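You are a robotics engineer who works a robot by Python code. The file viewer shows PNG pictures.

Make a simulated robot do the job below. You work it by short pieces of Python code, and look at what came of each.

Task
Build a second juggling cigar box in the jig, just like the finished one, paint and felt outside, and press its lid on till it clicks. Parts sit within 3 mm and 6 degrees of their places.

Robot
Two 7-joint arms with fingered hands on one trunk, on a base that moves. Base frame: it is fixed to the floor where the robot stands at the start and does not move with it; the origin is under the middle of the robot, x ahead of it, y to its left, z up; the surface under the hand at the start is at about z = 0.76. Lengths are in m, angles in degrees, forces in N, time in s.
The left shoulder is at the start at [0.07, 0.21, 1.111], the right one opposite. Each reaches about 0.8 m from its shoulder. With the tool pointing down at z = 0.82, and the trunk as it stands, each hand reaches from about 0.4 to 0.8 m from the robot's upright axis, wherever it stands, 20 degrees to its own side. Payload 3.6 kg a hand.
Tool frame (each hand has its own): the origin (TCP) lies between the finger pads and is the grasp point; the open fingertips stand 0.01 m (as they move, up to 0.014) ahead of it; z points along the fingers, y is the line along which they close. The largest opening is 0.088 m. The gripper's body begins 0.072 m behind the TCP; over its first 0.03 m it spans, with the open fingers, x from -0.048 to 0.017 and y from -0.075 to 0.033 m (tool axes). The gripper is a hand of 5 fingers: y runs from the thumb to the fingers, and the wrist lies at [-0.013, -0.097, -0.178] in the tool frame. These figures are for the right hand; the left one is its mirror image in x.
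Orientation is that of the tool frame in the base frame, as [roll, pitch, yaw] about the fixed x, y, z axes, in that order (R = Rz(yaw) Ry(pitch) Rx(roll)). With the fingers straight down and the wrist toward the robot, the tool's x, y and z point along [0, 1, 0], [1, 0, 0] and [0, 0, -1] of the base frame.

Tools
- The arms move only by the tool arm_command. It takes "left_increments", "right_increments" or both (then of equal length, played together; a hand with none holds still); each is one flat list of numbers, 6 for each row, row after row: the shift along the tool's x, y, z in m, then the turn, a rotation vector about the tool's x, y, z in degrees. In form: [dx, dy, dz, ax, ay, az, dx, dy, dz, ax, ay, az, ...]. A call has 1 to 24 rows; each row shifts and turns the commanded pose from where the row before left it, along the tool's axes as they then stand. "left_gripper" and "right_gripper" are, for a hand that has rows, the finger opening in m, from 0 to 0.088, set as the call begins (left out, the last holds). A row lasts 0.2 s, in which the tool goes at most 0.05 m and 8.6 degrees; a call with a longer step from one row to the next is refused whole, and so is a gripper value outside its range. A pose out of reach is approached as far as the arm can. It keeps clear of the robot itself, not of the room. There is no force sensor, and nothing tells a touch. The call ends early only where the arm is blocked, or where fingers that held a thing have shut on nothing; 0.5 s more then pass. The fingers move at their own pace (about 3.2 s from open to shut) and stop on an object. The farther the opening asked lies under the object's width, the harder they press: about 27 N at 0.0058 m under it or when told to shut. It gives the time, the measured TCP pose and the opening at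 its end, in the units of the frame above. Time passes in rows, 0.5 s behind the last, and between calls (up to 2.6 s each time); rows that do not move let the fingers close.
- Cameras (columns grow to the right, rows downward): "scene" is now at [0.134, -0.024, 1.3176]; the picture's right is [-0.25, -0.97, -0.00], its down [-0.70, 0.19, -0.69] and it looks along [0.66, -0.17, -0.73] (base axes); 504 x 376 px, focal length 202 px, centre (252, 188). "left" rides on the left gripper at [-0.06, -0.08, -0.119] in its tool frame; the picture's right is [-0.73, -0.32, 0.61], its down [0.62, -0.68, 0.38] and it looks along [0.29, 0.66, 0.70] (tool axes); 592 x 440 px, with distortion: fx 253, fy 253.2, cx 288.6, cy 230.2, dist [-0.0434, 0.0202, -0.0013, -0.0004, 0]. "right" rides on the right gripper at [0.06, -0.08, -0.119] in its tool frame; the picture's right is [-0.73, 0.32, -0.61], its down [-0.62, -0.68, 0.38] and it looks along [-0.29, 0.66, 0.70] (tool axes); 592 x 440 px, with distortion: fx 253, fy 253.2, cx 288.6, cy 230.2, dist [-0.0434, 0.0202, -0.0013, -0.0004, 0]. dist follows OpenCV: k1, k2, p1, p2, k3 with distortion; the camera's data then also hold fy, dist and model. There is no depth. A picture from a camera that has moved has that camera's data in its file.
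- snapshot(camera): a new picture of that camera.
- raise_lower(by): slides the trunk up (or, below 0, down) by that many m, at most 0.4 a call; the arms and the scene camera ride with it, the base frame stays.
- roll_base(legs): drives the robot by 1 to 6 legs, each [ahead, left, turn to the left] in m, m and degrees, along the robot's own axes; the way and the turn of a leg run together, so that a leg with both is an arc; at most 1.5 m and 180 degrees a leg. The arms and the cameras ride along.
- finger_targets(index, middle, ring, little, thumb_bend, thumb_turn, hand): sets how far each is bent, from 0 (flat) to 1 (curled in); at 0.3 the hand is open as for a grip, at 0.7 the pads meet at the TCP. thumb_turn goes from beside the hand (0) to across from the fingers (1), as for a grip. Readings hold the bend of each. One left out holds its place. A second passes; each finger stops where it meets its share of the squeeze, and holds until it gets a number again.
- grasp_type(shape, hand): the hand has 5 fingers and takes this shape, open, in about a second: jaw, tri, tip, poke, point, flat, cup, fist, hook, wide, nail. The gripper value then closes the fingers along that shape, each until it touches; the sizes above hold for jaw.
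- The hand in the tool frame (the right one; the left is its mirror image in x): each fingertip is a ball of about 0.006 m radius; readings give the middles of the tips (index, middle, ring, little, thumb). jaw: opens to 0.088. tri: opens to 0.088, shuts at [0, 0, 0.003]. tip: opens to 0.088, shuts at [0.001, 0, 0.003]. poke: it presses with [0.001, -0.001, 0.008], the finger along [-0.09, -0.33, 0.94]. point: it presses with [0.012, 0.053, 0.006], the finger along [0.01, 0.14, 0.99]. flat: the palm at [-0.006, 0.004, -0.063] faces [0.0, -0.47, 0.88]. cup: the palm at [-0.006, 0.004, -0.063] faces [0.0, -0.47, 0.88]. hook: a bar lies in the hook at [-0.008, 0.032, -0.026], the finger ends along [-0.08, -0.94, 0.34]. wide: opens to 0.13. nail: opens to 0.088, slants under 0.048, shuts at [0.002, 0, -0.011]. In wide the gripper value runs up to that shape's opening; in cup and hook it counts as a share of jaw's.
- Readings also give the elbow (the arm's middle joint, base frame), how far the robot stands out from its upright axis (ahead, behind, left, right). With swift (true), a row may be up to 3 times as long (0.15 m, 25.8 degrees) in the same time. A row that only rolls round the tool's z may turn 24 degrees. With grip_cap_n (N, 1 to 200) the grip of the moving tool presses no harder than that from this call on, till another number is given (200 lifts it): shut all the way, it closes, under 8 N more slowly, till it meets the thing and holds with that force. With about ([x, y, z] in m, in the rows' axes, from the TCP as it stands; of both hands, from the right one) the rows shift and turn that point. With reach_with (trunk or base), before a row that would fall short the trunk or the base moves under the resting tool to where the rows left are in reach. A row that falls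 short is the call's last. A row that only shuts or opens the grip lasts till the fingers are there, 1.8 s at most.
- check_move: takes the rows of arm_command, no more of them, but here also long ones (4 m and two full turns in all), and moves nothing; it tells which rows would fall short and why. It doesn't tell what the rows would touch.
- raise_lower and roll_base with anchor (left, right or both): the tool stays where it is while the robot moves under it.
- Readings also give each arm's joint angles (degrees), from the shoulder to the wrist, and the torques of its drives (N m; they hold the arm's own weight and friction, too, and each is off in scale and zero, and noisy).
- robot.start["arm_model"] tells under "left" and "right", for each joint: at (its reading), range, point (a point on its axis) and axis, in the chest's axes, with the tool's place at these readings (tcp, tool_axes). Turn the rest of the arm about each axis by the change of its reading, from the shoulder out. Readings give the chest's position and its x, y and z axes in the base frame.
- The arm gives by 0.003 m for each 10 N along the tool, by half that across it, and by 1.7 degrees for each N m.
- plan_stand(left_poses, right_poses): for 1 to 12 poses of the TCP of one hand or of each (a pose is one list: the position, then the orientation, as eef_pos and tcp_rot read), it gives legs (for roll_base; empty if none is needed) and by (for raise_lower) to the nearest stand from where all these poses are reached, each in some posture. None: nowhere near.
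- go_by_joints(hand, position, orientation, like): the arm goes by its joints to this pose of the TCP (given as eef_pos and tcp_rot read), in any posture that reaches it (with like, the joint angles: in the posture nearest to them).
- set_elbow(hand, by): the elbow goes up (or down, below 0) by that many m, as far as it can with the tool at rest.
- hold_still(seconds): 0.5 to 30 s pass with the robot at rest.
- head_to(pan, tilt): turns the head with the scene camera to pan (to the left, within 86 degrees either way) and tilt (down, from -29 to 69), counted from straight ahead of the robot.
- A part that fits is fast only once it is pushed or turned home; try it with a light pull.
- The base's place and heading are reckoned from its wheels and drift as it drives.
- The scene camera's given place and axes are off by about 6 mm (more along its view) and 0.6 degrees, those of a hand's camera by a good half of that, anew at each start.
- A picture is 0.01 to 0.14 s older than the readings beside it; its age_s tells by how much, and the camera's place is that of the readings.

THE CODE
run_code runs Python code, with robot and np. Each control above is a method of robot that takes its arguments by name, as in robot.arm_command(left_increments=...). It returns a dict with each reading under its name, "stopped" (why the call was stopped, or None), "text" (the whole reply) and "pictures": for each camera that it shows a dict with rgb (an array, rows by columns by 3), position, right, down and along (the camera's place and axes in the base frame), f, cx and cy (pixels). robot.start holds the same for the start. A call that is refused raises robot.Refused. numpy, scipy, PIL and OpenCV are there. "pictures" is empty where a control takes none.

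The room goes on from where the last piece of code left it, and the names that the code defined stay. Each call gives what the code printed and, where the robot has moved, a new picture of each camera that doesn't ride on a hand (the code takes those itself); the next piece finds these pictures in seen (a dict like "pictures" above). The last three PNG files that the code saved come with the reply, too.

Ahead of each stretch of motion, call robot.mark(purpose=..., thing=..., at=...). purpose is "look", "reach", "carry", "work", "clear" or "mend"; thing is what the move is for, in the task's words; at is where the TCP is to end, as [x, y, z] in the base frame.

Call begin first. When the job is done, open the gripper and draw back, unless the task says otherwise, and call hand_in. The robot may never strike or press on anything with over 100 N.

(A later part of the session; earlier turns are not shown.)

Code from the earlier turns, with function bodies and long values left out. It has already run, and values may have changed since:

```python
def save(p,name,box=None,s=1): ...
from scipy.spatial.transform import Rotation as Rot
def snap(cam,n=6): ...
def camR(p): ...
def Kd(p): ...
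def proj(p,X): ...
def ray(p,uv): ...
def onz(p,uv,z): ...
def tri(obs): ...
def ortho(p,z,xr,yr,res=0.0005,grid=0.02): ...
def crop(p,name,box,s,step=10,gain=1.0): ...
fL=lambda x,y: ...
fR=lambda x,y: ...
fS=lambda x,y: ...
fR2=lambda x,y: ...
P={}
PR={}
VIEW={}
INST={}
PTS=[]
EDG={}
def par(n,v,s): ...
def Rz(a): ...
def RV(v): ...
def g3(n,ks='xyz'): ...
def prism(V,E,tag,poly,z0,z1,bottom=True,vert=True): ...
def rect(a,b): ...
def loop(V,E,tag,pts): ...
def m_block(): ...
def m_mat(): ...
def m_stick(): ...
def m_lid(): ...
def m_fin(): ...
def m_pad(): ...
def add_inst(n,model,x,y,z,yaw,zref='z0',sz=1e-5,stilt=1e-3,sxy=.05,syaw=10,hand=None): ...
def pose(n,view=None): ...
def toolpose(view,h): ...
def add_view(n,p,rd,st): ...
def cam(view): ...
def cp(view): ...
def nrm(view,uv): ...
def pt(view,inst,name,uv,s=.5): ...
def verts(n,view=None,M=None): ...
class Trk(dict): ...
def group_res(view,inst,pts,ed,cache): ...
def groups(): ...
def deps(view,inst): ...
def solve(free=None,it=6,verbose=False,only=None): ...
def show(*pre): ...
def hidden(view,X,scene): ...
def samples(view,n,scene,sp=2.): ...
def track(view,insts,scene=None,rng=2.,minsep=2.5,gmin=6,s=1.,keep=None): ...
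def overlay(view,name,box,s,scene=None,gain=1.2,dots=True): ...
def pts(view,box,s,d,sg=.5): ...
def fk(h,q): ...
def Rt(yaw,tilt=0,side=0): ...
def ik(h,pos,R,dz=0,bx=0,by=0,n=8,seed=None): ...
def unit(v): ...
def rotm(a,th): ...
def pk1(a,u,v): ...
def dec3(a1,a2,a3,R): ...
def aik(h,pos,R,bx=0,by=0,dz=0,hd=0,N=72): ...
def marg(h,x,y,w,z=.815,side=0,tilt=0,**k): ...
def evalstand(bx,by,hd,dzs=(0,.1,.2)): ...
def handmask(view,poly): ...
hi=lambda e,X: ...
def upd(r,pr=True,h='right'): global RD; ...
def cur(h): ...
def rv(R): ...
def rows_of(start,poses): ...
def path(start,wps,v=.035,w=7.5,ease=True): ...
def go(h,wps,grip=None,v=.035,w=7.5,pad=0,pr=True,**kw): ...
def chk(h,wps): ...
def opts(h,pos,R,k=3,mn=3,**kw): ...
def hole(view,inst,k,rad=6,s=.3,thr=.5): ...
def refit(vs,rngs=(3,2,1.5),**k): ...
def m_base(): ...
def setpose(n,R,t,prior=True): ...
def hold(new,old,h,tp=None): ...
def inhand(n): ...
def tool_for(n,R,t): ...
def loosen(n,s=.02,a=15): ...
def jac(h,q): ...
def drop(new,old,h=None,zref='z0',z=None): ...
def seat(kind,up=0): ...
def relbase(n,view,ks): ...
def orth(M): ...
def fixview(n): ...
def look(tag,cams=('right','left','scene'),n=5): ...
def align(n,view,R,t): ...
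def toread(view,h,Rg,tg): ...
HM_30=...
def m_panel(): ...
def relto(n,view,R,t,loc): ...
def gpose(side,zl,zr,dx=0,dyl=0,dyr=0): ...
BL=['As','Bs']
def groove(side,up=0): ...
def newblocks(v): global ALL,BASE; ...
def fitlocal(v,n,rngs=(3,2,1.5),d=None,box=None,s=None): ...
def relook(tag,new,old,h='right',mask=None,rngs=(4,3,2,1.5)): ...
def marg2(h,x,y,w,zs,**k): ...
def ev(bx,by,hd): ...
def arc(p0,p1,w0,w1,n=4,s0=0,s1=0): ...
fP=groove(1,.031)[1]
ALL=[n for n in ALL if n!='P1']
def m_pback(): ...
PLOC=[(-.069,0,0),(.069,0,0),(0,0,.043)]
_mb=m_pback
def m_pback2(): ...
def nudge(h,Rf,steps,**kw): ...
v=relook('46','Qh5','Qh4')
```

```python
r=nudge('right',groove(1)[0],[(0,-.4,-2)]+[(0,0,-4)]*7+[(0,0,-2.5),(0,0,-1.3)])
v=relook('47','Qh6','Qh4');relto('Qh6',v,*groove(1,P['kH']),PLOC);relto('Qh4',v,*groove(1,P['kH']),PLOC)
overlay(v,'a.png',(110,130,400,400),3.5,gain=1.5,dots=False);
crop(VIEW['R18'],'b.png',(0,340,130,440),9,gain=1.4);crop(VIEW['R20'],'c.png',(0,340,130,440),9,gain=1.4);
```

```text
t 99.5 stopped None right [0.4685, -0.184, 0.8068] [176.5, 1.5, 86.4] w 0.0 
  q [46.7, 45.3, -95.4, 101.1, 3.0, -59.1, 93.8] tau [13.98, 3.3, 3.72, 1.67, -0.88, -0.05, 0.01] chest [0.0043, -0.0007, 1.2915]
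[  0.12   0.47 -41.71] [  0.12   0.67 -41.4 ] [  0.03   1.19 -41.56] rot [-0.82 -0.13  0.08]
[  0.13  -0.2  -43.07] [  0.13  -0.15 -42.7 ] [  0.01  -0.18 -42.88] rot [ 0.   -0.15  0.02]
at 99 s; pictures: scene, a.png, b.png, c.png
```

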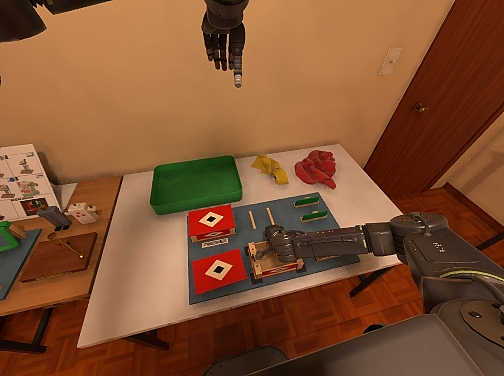

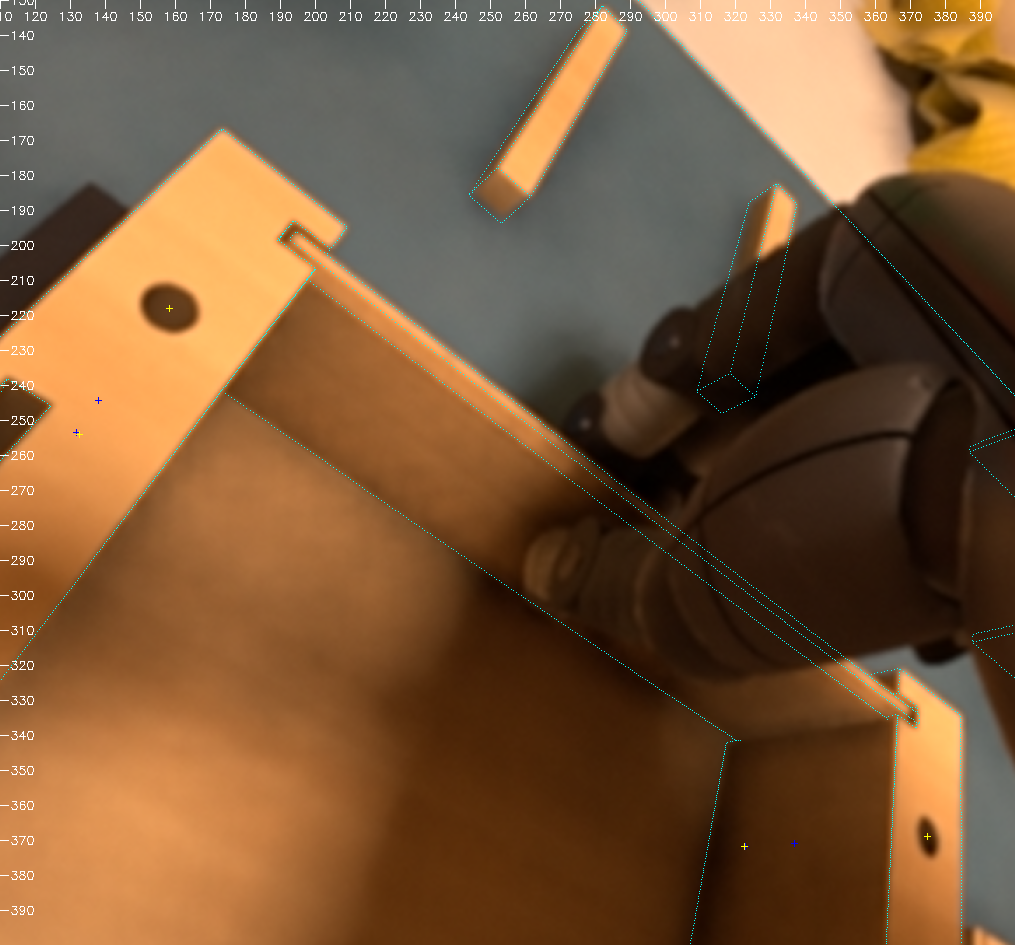

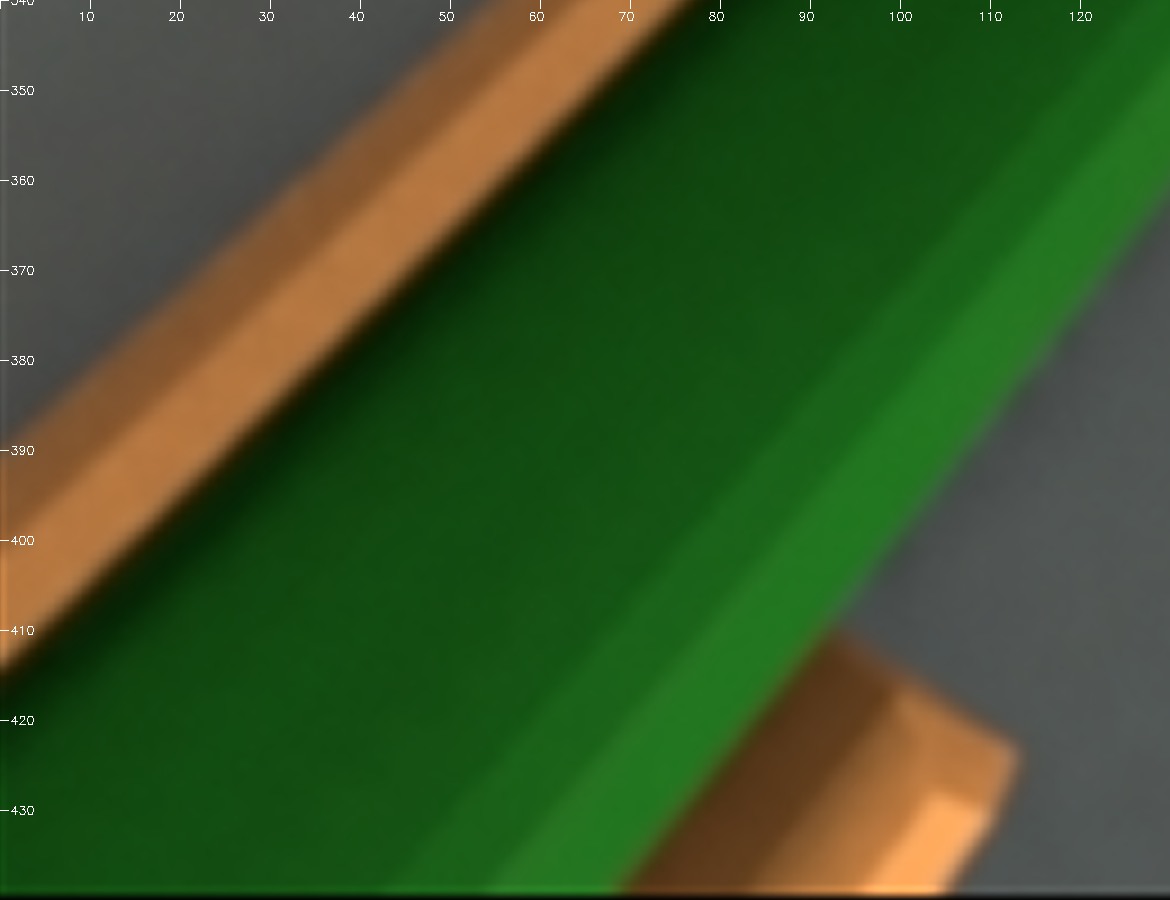

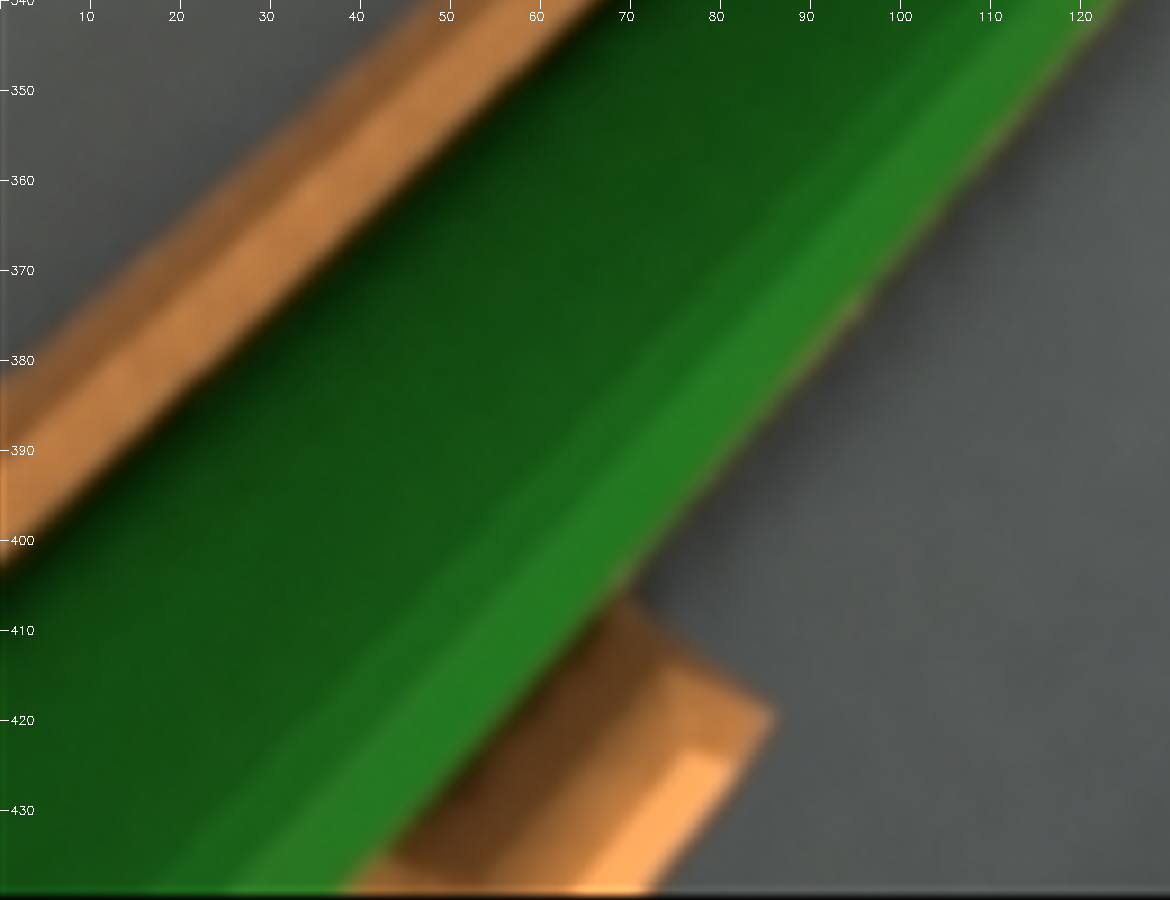

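```python
Rc,tc=cur('right')
robot.mark(purpose='clear',thing='second side panel',at=[float(x) for x in tc+[0,0,.04]])
r=upd(robot.arm_command(right_increments=[0.]*6,right_gripper=0.034),False)
add_inst('Pf',m_pback2,0,0,0,0,sz=.001,stilt=.5,sxy=.001,syaw=.5);setpose('Pf',*groove(1));ALL=ALL+['Pf']
look('48',('right',));handmask('R48',HM_30);VIEW['R48']['scene']=ALL;newblocks('R48');fitlocal('R48','Pf',(2,1.5));relto('Pf','R48',*groove(1),PLOC)
overlay('R48','a.png',(110,130,400,400),3,gain=1.5,dots=False)
R_,t_=pose('F1');gF=t_+R_@[0,.004,.037];yF=P['F1.w']+90
robot.mark(purpose='reach',thing='felt pad',at=[float(x) for x in gF])
Rc,tc=cur('right');r=go('right',[(Rc,tc+[0,0,.04]),(Rt(yF),[.49,-.25,.865]),(Rt(yF),gF+[0,0,.04])],v=.03)
look('49',('right','scene'));handmask('R49',HM_30);VIEW['R49']['scene']=ALL;overlay('R49','b.png',(110,130,400,400),4,gain=1.6)
for s in(-20,-10,0,10,20):
    for dz in(0,.1,.18):
        Q,m,el=aik('right',[.418,-.105,.84],Rt(-91,0,s),dz=dz,N=144);o=[]
        for sel in(Q[:,5]<0,Q[:,5]>0):
            mm=np.where(sel&(Q[:,2]<0),m,-99);i=mm.argmax();o+=[round(mm[i]),Q[i].round(0)]
        print(s,dz,*o)
```

```text
[-0.15 -0.17  0.17] [-0.15 -0.26  0.19] [-0.16 -0.03  0.18] rot [-0.24 -0.01 -0.04]
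t 103.9 stopped None right [0.5482, -0.407, 0.8455] [-180.0, -0.2, 89.2] w 0.0336 
  q [66.2, 60.4, -107.0, 76.4, 47.4, -19.2, 53.5] tau [16.21, 3.02, 4.08, -0.26, -0.35, 0.15, 0.02] chest [0.0043, -0.002, 1.2908]
-20 0 0 [ 116.   -3. -145.   92.  129.  -81.  147.] 0 [ 116.   -3. -145.   92.  -51.   81.  -33.]
-20 0.1 1 [  98.   -3. -144.   82.  117.  -80.  152.] 1 [  98.   -3. -144.   82.  -63.   80.  -28.]
-20 0.18 2 [  85.   -5. -145.   69.  111.  -79.  150.] 2 [  85.   -5. -145.   69.  -69.   79.  -30.]
-10 0 4 [ 118.   -1. -143.  100.  120.  -77.  160.] 4 [ 118.   -1. -143.  100.  -60.   77.  -20.]
-10 0.1 4 [ 100.   -1. -142.   91.  107.  -77.  166.] 4 [ 100.   -1. -142.   91.  -73.   77.  -14.]
-10 0.18 5 [  86.   -2. -142.   78.   99.  -76.  165.] 5 [  86.   -2. -142.   78.  -81.   76.  -15.]
0 0 0 [ 123.   -5. -146.  107.  116.  -68.  172.] 6 [ 119.   -1. -141.  107.  -69.   74.   -6.]
0 0.1 -5 [ 108.  -11. -152.   98.  110.  -62.  177.] 6 [ 101.   -0. -141.   98.  -83.   75.    0.]
0 0.18 -6 [  78.    7. -128.   86.   77.  -87.  178.] 6 [  86.   -1. -141.   86.  -91.   75.   -0.]
10 0 2 [ 116.    3. -136.  113.   98.  -79. -170.] 6 [ 119.   -0. -139.  113.  -79.   75.    9.]
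10 0.1 5 [ 100.   -1. -141.  103.   88.  -76. -165.] 5 [ 100.   -1. -141.  103.  -92.   76.   15.]
10 0.18 4 [  86.   -1. -142.   91.   79.  -77. -166.] 4 [  86.   -1. -142.   91. -101.   77.   14.]
20 0 7 [ 120.   -3. -140.  118.   93.  -74. -157.] 7 [ 120.   -3. -140.  118.  -87.   74.   23.]
20 0.1 3 [ 100.   -3. -143.  108.   80.  -78. -152.] 3 [ 100.   -3. -143.  108. -100.   78.   28.]
20 0.18 2 [  85.   -3. -145.   95.   72.  -78. -152.] 2 [  85.   -3. -145.   95. -108.   78.   28.]
at 104 s; pictures: scene, a.png, b.png
```

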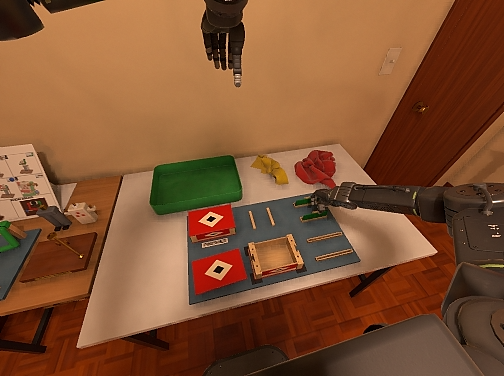

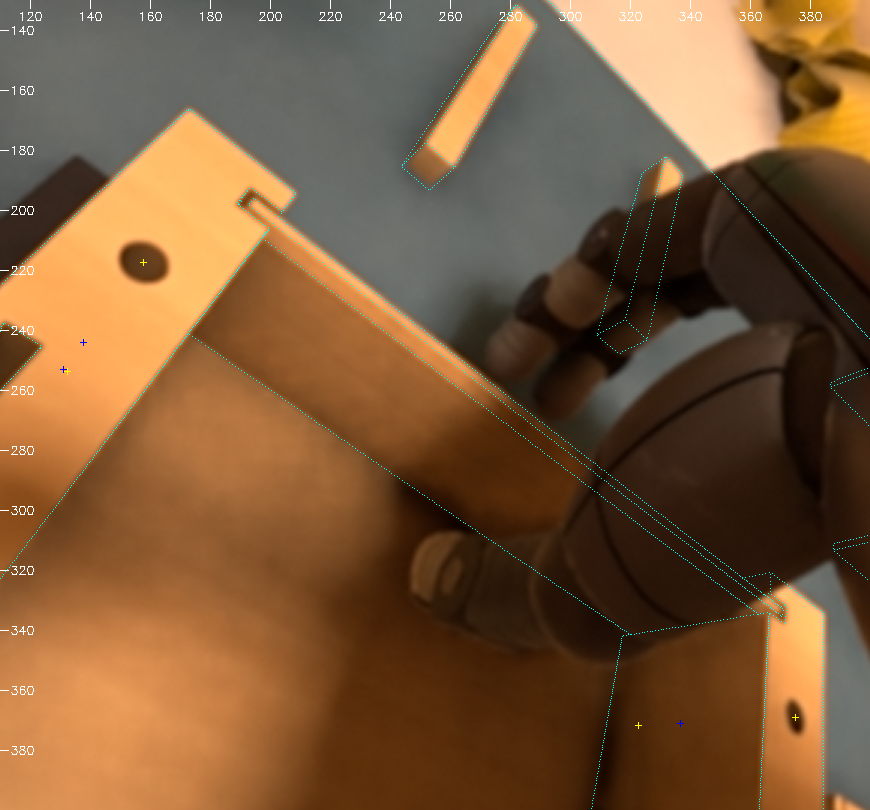

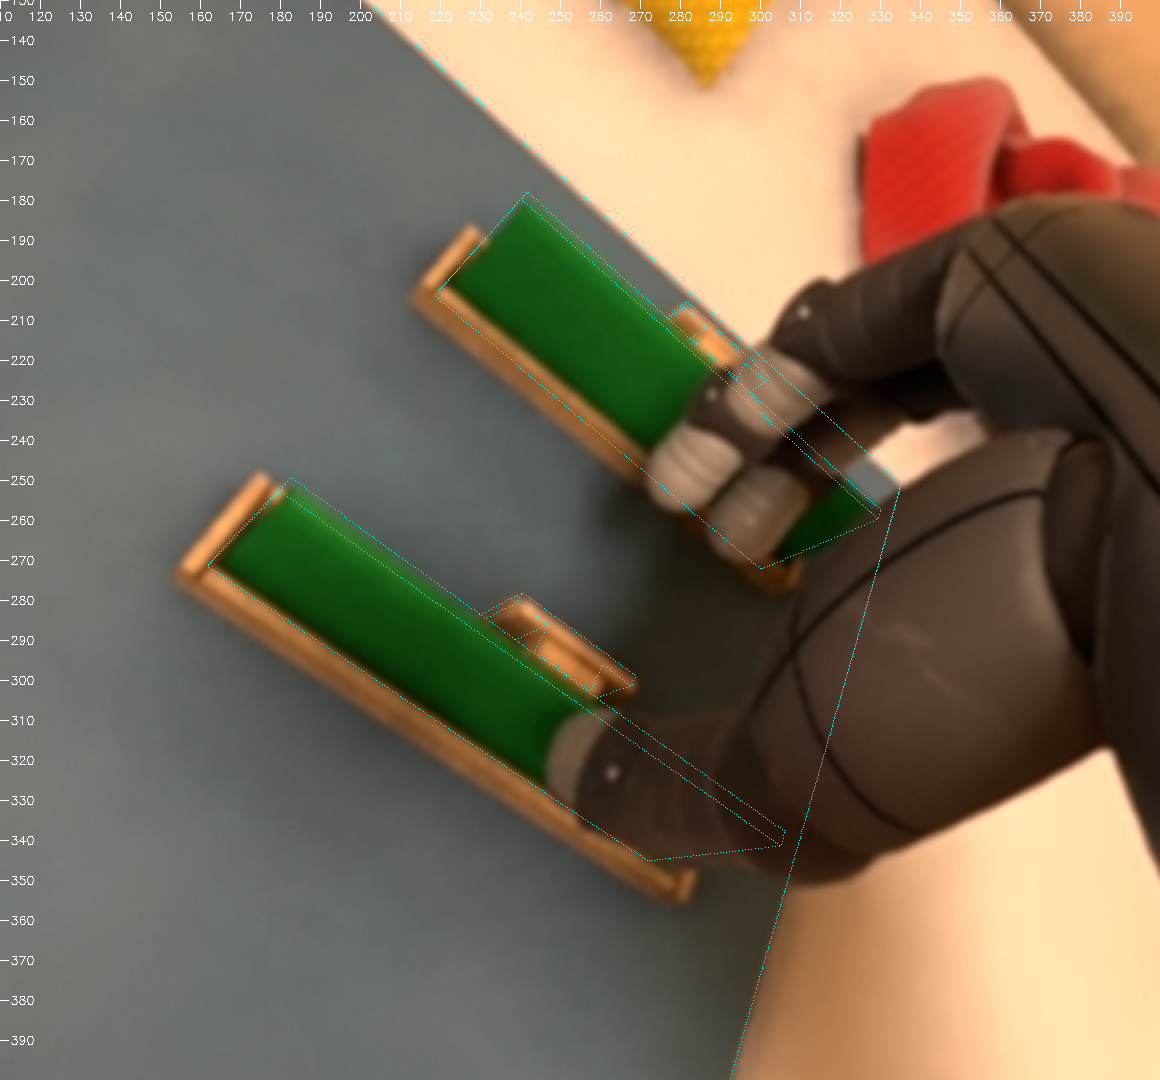

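```python
for n,v,s in[('fL',.108,.002),('fH',.043,.0005),('fc',.0077,.001),('fT',.004,.001),('fw',.0028,.0005),('fz',.002,.001),('ft',.0266,.001),('fu',.0037,.0005),('fv',.0018,.0005),('hz',.0033,.001),('fn',.0135,.001),('fy',.0035,.001),('fm',.003,.001)]:par(n,v,s)
def cbox(V,E,B,tg,a,y,b,w,c,H,bot=True):
    e=b-w;loop(V,E,tg+'t',[(x,y+q,H) for x,q in rect(a-e,w)])
    if bot:loop(V,E,tg+'b',[(x,y+q,0) for x,q in rect(a-e,w)])
    prism(V,E,tg+'m',[(x,y+q) for x,q in rect(a,b)],c,H-c,False)
    B+=[(-a,a,y-b,y+b,c,H-c),(-a+e,a-e,y-w,y+w,0,H),(-a+e/2,a-e/2,y-w-e/2,y+w+e/2,c/2,H-c/2)]
def m_pad2():
    V={};E=[];B=[];H=P['fH']
    cbox(V,E,B,'',P['fL']/2,-P['fc'],P['fT']/2,P['fw']/2,P['fz'],H)
    cbox(V,E,B,'T',P['ft']/2,0,P['fu']/2,P['fv']/2,P['hz'],H)
    loop(V,E,'N',[(x,-P['fy']+q,H) for x,q in rect(P['fn']/2,P['fm']/2)]);B.append((-P['fn']/2-.0008,P['fn']/2+.0008,-P['fc'],0,0,H-.002))
    return V,E,B
for n in('F1','F2'):
    INST[n]['model']=m_pad2;P[n+'.x']+=.0063;PR[n+'.z']=(0,.0003);PR[n+'.a']=(0,.1);PR[n+'.b']=(0,.1)
for k in list(EDG):
    if k[1] in('F1','F2'):del EDG[k]
PTS[:]=[q for q in PTS if q[1] not in('F1','F2')]
FV=['R2','R3','R17','R18','R20','R24','R25','R27','R49','L0']
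def padfit(vs,rngs=(2.5,2,1.5),extra=()):
    for rg_ in rngs:
        for v in vs:track(v,[q for q in VIEW[v]['scene'] if q[0]=='F' or v in extra],rng=rg_)
        solve(it=3,free=lambda n:n.split('.')[0] in ['F1','F2','fL','fH','fc','fT','fw','fz','ft','fu','fv','hz','fn','fy','fm']+[VIEW[v]['st']['right'] for v in extra] or n.startswith('Fh'),only=lambda a,b:a in vs and (b[0]=='F' or a in extra))
padfit(FV,extra=['R49']);show('','F1','F2','sr49')
overlay('R17','a.png',(0,255,190,440),6,gain=1.6);overlay('R49','b.png',(150,230,310,360),7,gain=1.8);
```

```text
z0=770.85(0.47) kL=115.24(0.09) kW=20.20(0.03) kH=43.29(0.07) nw=15.84(0.09) tw=27.58(0.14) lt=3.21(0.08) td=7.88(0.04) gs=50.61(0.06) gw=4.23(0.08) gd=5.94(0.09) hs=30.99(0.05) hy=-0.02(0.05) bW=111.65(0.08) bL=171.98(0.13) bT=5.00(2.00) py=73.89(0.13) ph=13.07(0.29) mW=349.40(0.22) mL=619.34(0.41) sL=90.26(0.26) sW=10.29(0.06) sH=12.54(0.08) lW=114.90(0.09) lL=175.55(0.16) lT=5.59(0.04) D1=38.60(0.07) D2=50.55(0.10) d1=14.23(0.09) d2=19.16(0.12) pL=138.65(0.30) pT=4.30(0.03) pH=43.02(0.19) E1=39.01(0.23) E2=14.33(0.13) e1=14.24(0.39) e2=4.32(0.27) rL=126.81(0.29) fL=106.98(0.73) fT=3.91(0.20) fH=43.01(0.24) fn=13.45(0.72) ft=27.11(0.71) fl=5.23(0.16) fd=7.30(0.16) fh=43.30(0.75) px=31.17(0.09) pc=3.26(0.05) pw=1.80(0.03) pe=1.05(0.24) fc=7.91(0.05) fw=2.76(0.03) fz=2.38(0.78) fu=3.81(0.40) fv=2.05(0.07) hz=3.54(0.44) fy=4.00(0.13) fm=3.38(0.24)
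F1 x=550.72(0.11) y=-407.67(0.35) z=0.07(0.24) w=-90.90(0.07) a=-0.00(0.10) b=0.01(0.10)
F2 x=630.49(0.38) y=-409.26(0.34) z=-0.07(0.25) w=-91.31(0.46) a=0.00(0.10) b=-0.02(0.10)
sr49 x=0.67(0.13) y=0.46(0.16) z=0.21(0.13) a=0.04(0.05) b=0.04(0.05) c=0.02(0.05)
at 104 s; pictures: a.png, b.png
```

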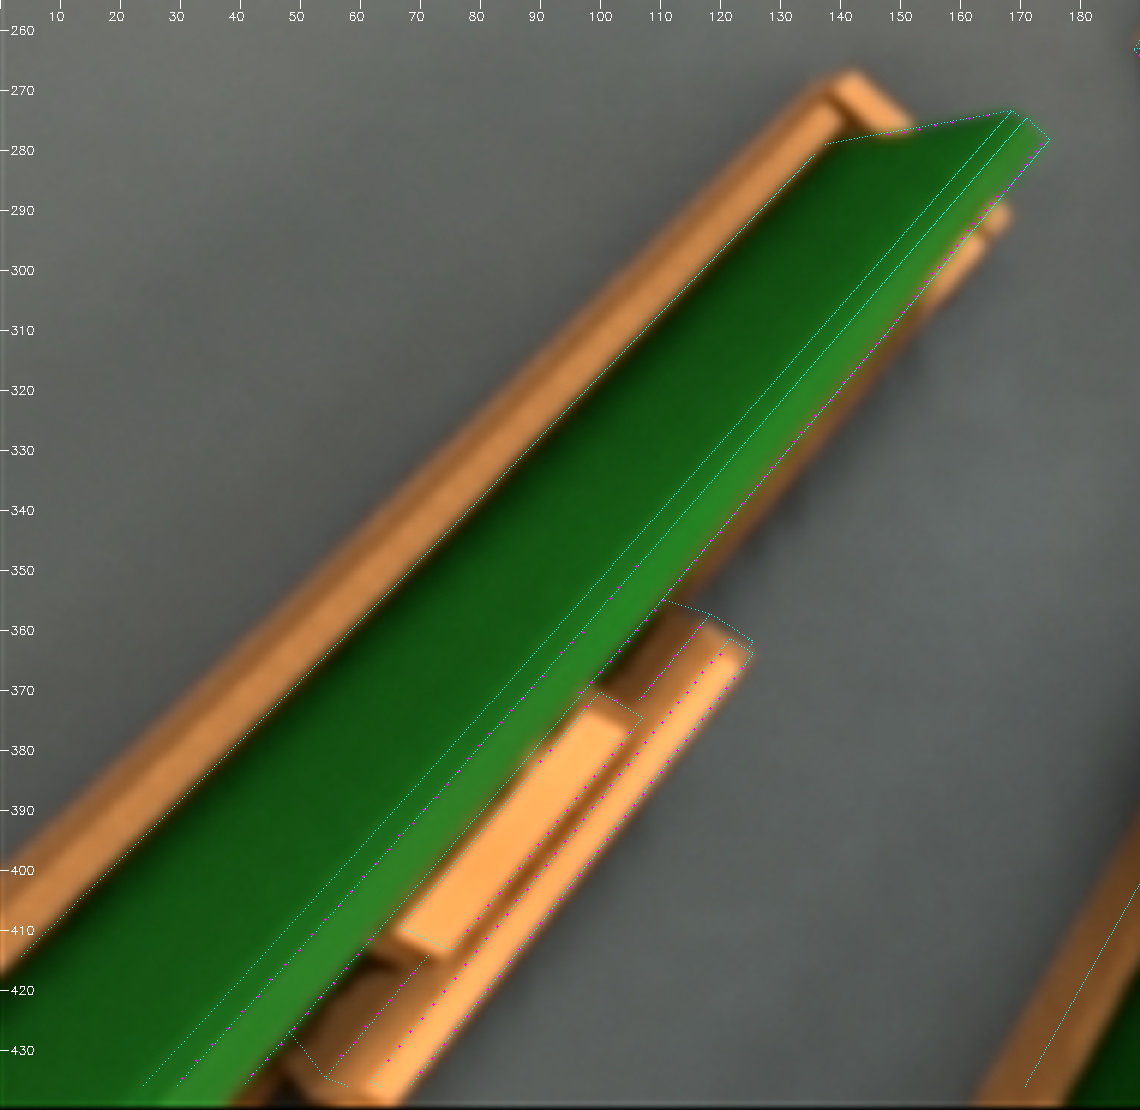

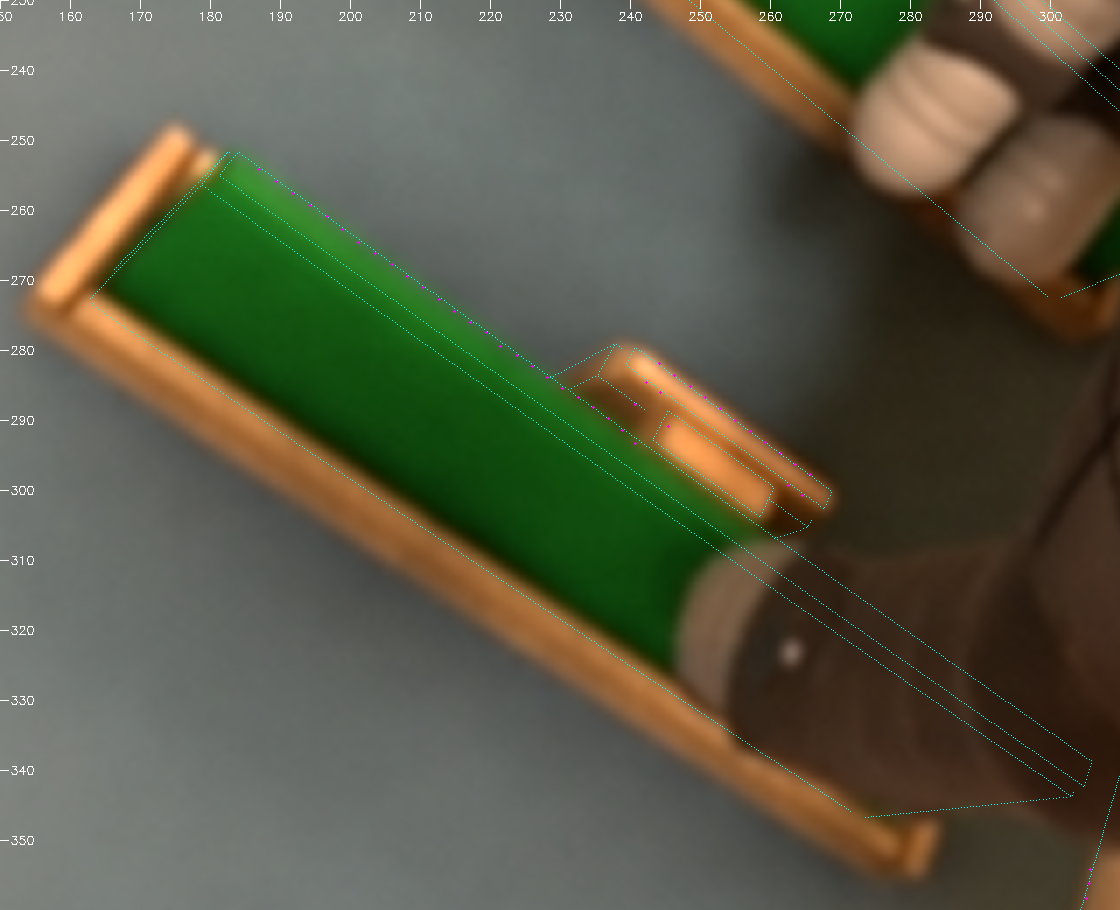

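```python
pts('R17',(0,255),6,{'F1':dict(N0=(593,706),N3=(627,733),N2=(441,960),N1=(393,932),Tt0=(724,652),Tt3=(743,666),t0=(1028,119),t3=(1050,138))},.4)
pts('R49',(150,230),7,{'F1':dict(Tt0=(626,361),Tt3=(638,348),Tt1=(821,510),Tt2=(832,494),t0=(224,176),t3=(242,150))},.5)
padfit(FV,(1.5,),extra=['R49']);show('F1');print([round(P[k]*1000,2) for k in('fL','ft','fn','fc','fT')])
R_,t_=pose('F1');gF=t_+R_@[0,-.004+.0018,.0365];yF=P['F1.w']+90
r=go('right',[toread('R49','right',Rt(yF),gF+[0,0,.02]),toread('R49','right',Rt(yF),gF)],v=.013)
look('50',('right',));VIEW['R50']['scene']=ALL;handmask('R50',HM_30);FV.append('R50');padfit(FV,(2.5,1.5),extra=['R50'])
R_,t_=pose('F1');Rr,tr=toolpose('R50','right');d=R_.T@(tr-t_);print(d);print([round(P[k]*1000,2) for k in('fL','ft','fn','fc','fT')])
overlay('R50','a.png',(150,190,370,380),5.5,gain=1.8);
```

```text
F1 x=550.77(0.10) y=-408.30(0.09) z=0.06(0.24) w=-90.92(0.07) a=-0.01(0.10) b=0.04(0.10)
[np.float64(108.26), np.float64(26.9), np.float64(13.01), np.float64(7.93), np.float64(4.0)]
t 105.2 stopped None right [0.547, -0.4082, 0.809] [-179.8, 0.3, 89.2] w 0.0336 
  q [60.6, 55.7, -105.4, 68.4, 45.1, -15.3, 55.0] tau [15.91, 3.65, 3.77, -0.39, -0.28, 0.21, 0.02] chest [0.0044, -0.002, 1.2908]
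[ 0.0004 -0.0021  0.0374]
[np.float64(108.32), np.float64(27.22), np.float64(12.99), np.float64(7.96), np.float64(4.02)]
at 105 s; pictures: scene, a.png
```

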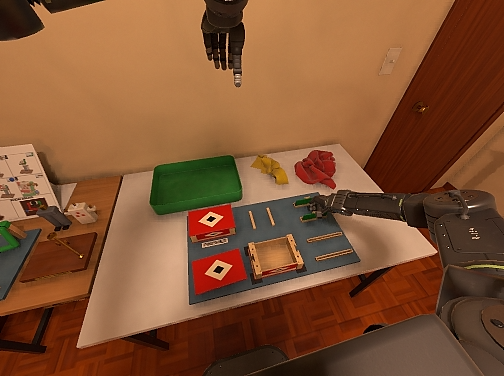

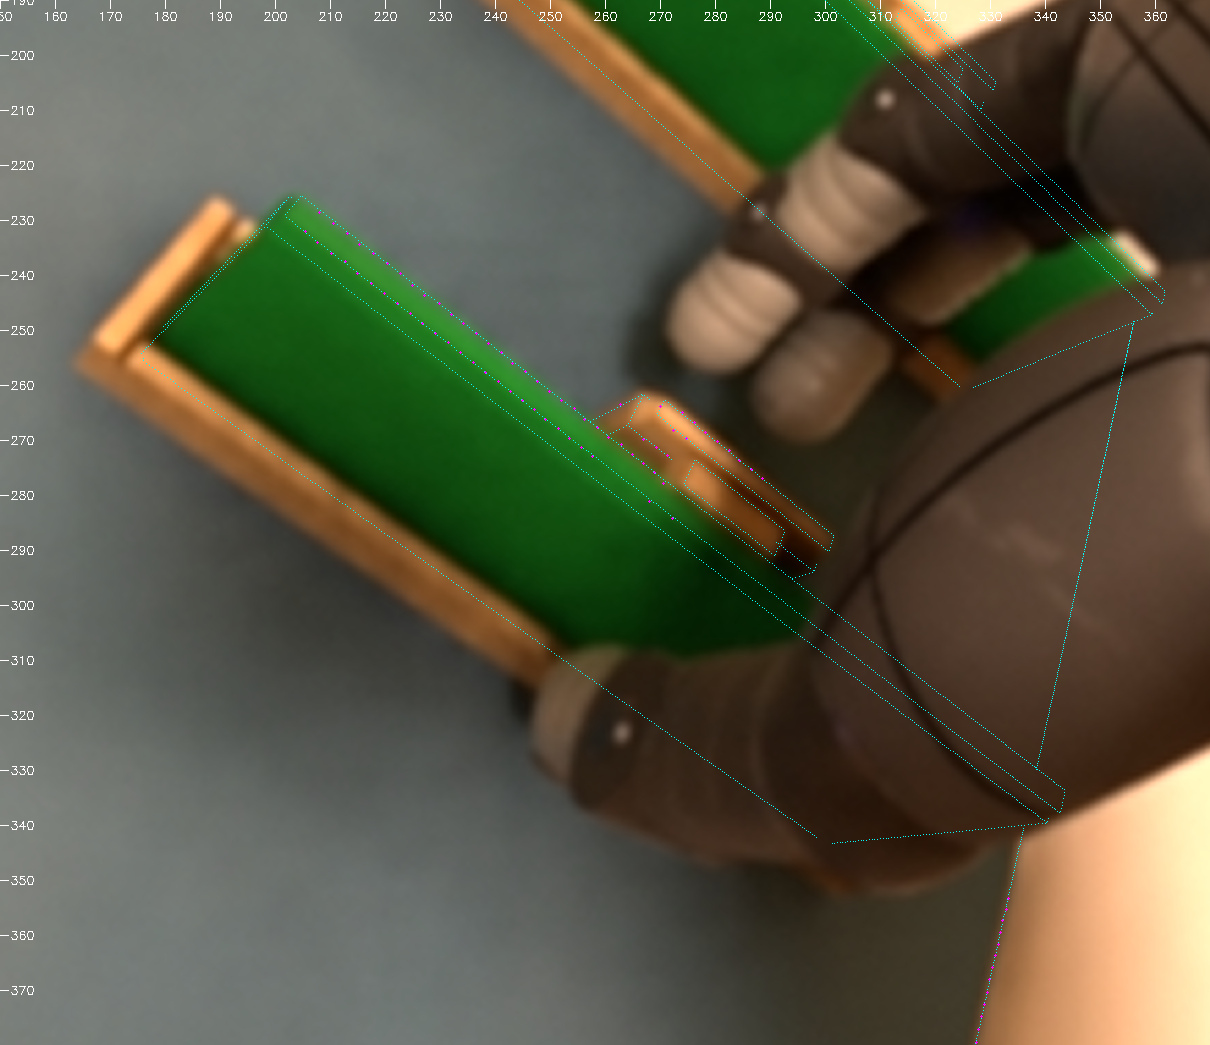

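```python
r=upd(robot.arm_command(right_increments=[0,0,.001,0,0,0]+[0.]*6*5,right_gripper=0.0,grip_cap_n=8))
print(r['t'],r['right_fingertips'],r['right_bend'])
hold('Fh','F1','right');ALL=[n for n in ALL if n!='F1']
look('51',('right',));VIEW['R51']['scene']=ALL+['Fh'];overlay('R51','a.png',(150,190,370,380),4,gain=1.8)
def slot(i,up=0):
    R,t=pose(BL[i]);return R,t+R@[0,-P['kW']/2+(P['lt']+P['td'])/2,up]
robot.mark(purpose='carry',thing='felt pad',at=[float(x) for x in slot(0,.055)[1]])
R_,t_=cur('right');r=go('right',[(R_,t_+[0,0,.03])],v=.01)
print(r['right_fingertips'],r['right_bend'])
look('52',('right',));VIEW['R52']['scene']=ALL+['Fh'];overlay('R52','b.png',(150,190,370,380),5.5,gain=1.8);
```

```text
t 107.0 stopped None right [0.5487, -0.4085, 0.8067] [-179.8, 0.2, 89.1] w 0.0074 
  q [60.6, 55.5, -105.5, 68.1, 45.4, -15.2, 54.8] tau [16.68, 3.53, 3.47, -0.35, -0.15, 0.25, -0.01] chest [0.0043, -0.0019, 1.2908]
107.0 [[0.0077, 0.0102, 0.0035], [-0.0066, 0.0099, 0.0032], [-0.0202, -0.0056, -0.0498], [-0.0299, -0.0066, -0.0548], [0.0003, -0.0102, 0.0012]] [0.66, 0.66, 0.98, 0.99, 0.67, 1.0]
t 108.5 stopped None right [0.5498, -0.4075, 0.8371] [-179.8, 0.3, 89.1] w 0.0074 
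  q [64.4, 59.3, -105.8, 74.5, 47.2, -18.9, 52.9] tau [16.81, 4.1, 3.73, 0.09, -0.13, 0.15, -0.01] chest [0.0044, -0.002, 1.2908]
[[0.0077, 0.0102, 0.0035], [-0.0066, 0.0099, 0.0032], [-0.0208, -0.0036, -0.0551], [-0.0312, -0.0045, -0.0592], [0.0003, -0.0102, 0.0012]] [0.66, 0.66, 1.0, 1.0, 0.67, 1.0]
at 109 s; pictures: scene, a.png, b.png
```

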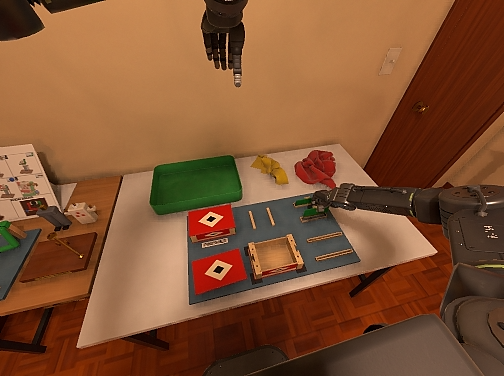

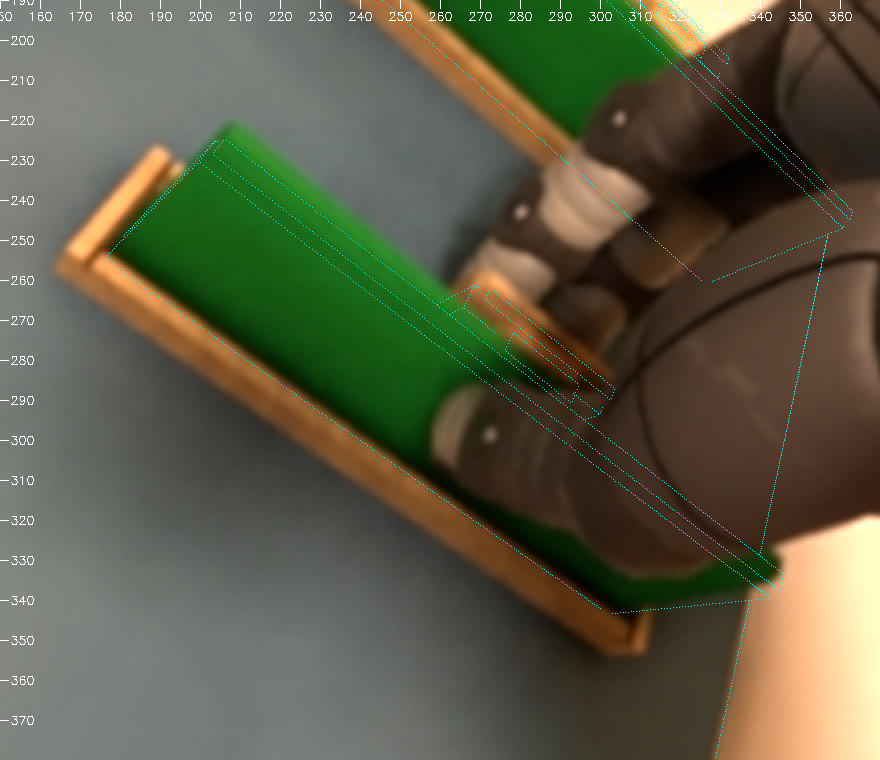

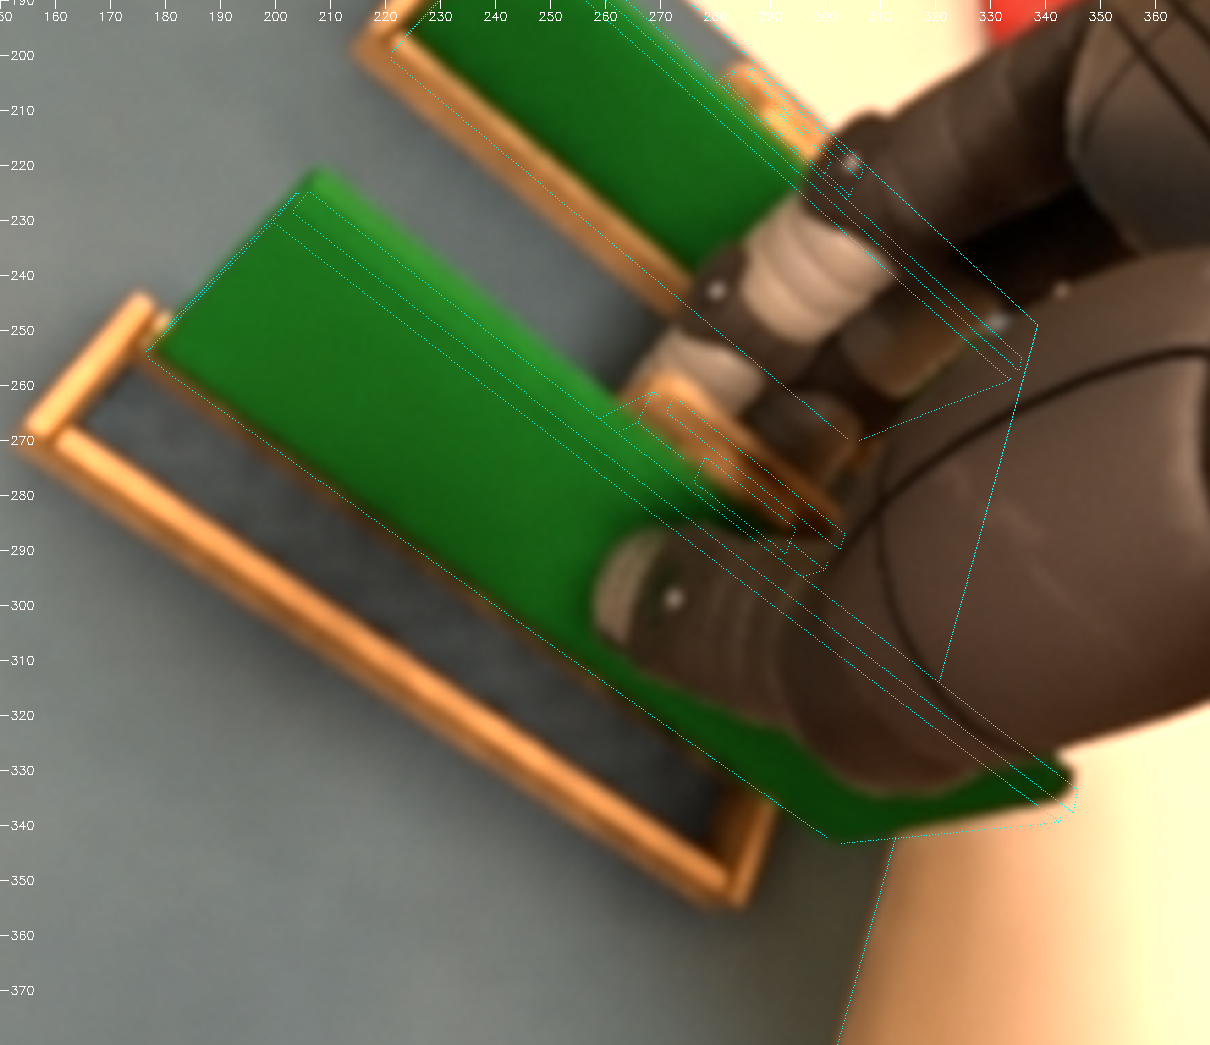

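```python
def m_padh():
    V,E,B=m_pad2();return V,[('t2','t3'),('t0','t1'),('b0','b1'),('mt0','mb0'),('mt1','mb1'),('Tt2','Tt3'),('Tmt0','Tmb0')],B
INST['Fh']['model']=m_padh
HM_F=[(592,230),(540,236),(440,195),(380,174),(340,180),(294,210),(264,246),(290,268),(304,284),(296,288),(268,282),(254,294),(258,312),(288,326),(308,337),(326,335),(345,326),(388,322),(455,420),(460,440),(592,440)]
handmask('R52',HM_F)
fitlocal('R52','Fh',d=dict(t3=(324,164),b0=(153,352),b1=(835,843),t2=(1076,768)),box=(150,190),s=5.5);show('Fh');print(inhand('Fh'))
overlay('R52','b.png',(150,190,370,380),5,gain=1.8)
FLOC=[(-.054,-.0065,0),(0,0,0),(.054,-.0065,0),(0,0,.043)]
Rg,tg=align('Fh','R52',*slot(0,P['kH']+.012));R_,t_=cur('right');print(Rot.from_matrix(Rg).as_euler('xyz',degrees=True),tg)
wp=[(R_@RV(.3*rv(R_.T@Rg)),[.52,-.375,.872]),(Rg,tg+[0,0,.012]),(Rg,tg)]
c=chk('right',wp+[(Rg,tg-[0,0,.058])]);print(c[:200])
if c.startswith('every'):
    r=go('right',wp,v=.03,w=8)
    print(r['right_fingertips'])
    v=relook('53','Fh2','Fh',mask=HM_F);relto('Fh2',v,*slot(0,P['kH']),FLOC);relto('Fh',v,*slot(0,P['kH']),FLOC)
    overlay(v,'a.png',(120,170,380,410),4.5,gain=1.6)
```

```text
Fh x=551.40(0.27) y=-408.54(0.33) z=769.95(0.62) w=-91.95(0.34) a=-3.47(0.28) b=-0.91(0.55)
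(array([[-0.9998, -0.0185,  0.0112],
       [-0.0178,  0.9982,  0.0573],
       [-0.0123,  0.0571, -0.9983]]), array([0.0001, 0.0028, 0.0367]))
[ 176.6872   -0.6277 -179.3801] [ 0.416  -0.268   0.8688]
every row is in reach
right fingertips at the last pose, as now bent (base frame): [[0.408, -0.259, 0.809], [0.422, -0.259, 0.809], [0.436, -0.276, 0.866], [0.446, -0.276, 0.87], [0.415, -0.279, 0.809
t 111.7 stopped None right [0.4147, -0.2685, 0.8682] [176.8, -0.4, -179.5] w 0.009 
  q [59.3, 64.4, -95.3, 90.3, 124.4, -46.7, -91.4] tau [13.41, 3.58, 4.04, 0.91, 0.42, 0.03, 0.03] chest [0.0039, -0.0025, 1.2902]
[[0.0071, 0.0092, 0.0032], [-0.0066, 0.0099, 0.0032], [-0.0216, -0.0047, -0.0551], [-0.0312, -0.0045, -0.0592], [0.0003, -0.0102, 0.0012]]
[-1.63 -2.34 13.4 ] [-1.89 -0.51 12.29] [-1.72  1.34 10.81] [-0.82 -1.68 12.26] rot [1.59 1.4  1.94]
[-0.71 -0.52 11.19] [-0.71 -0.5  11.5 ] [-0.71 -0.48 11.82] [-0.96 -0.49 11.5 ] rot [-0.01 -0.34  0.02]
at 112 s; pictures: scene, b.png, a.png
```

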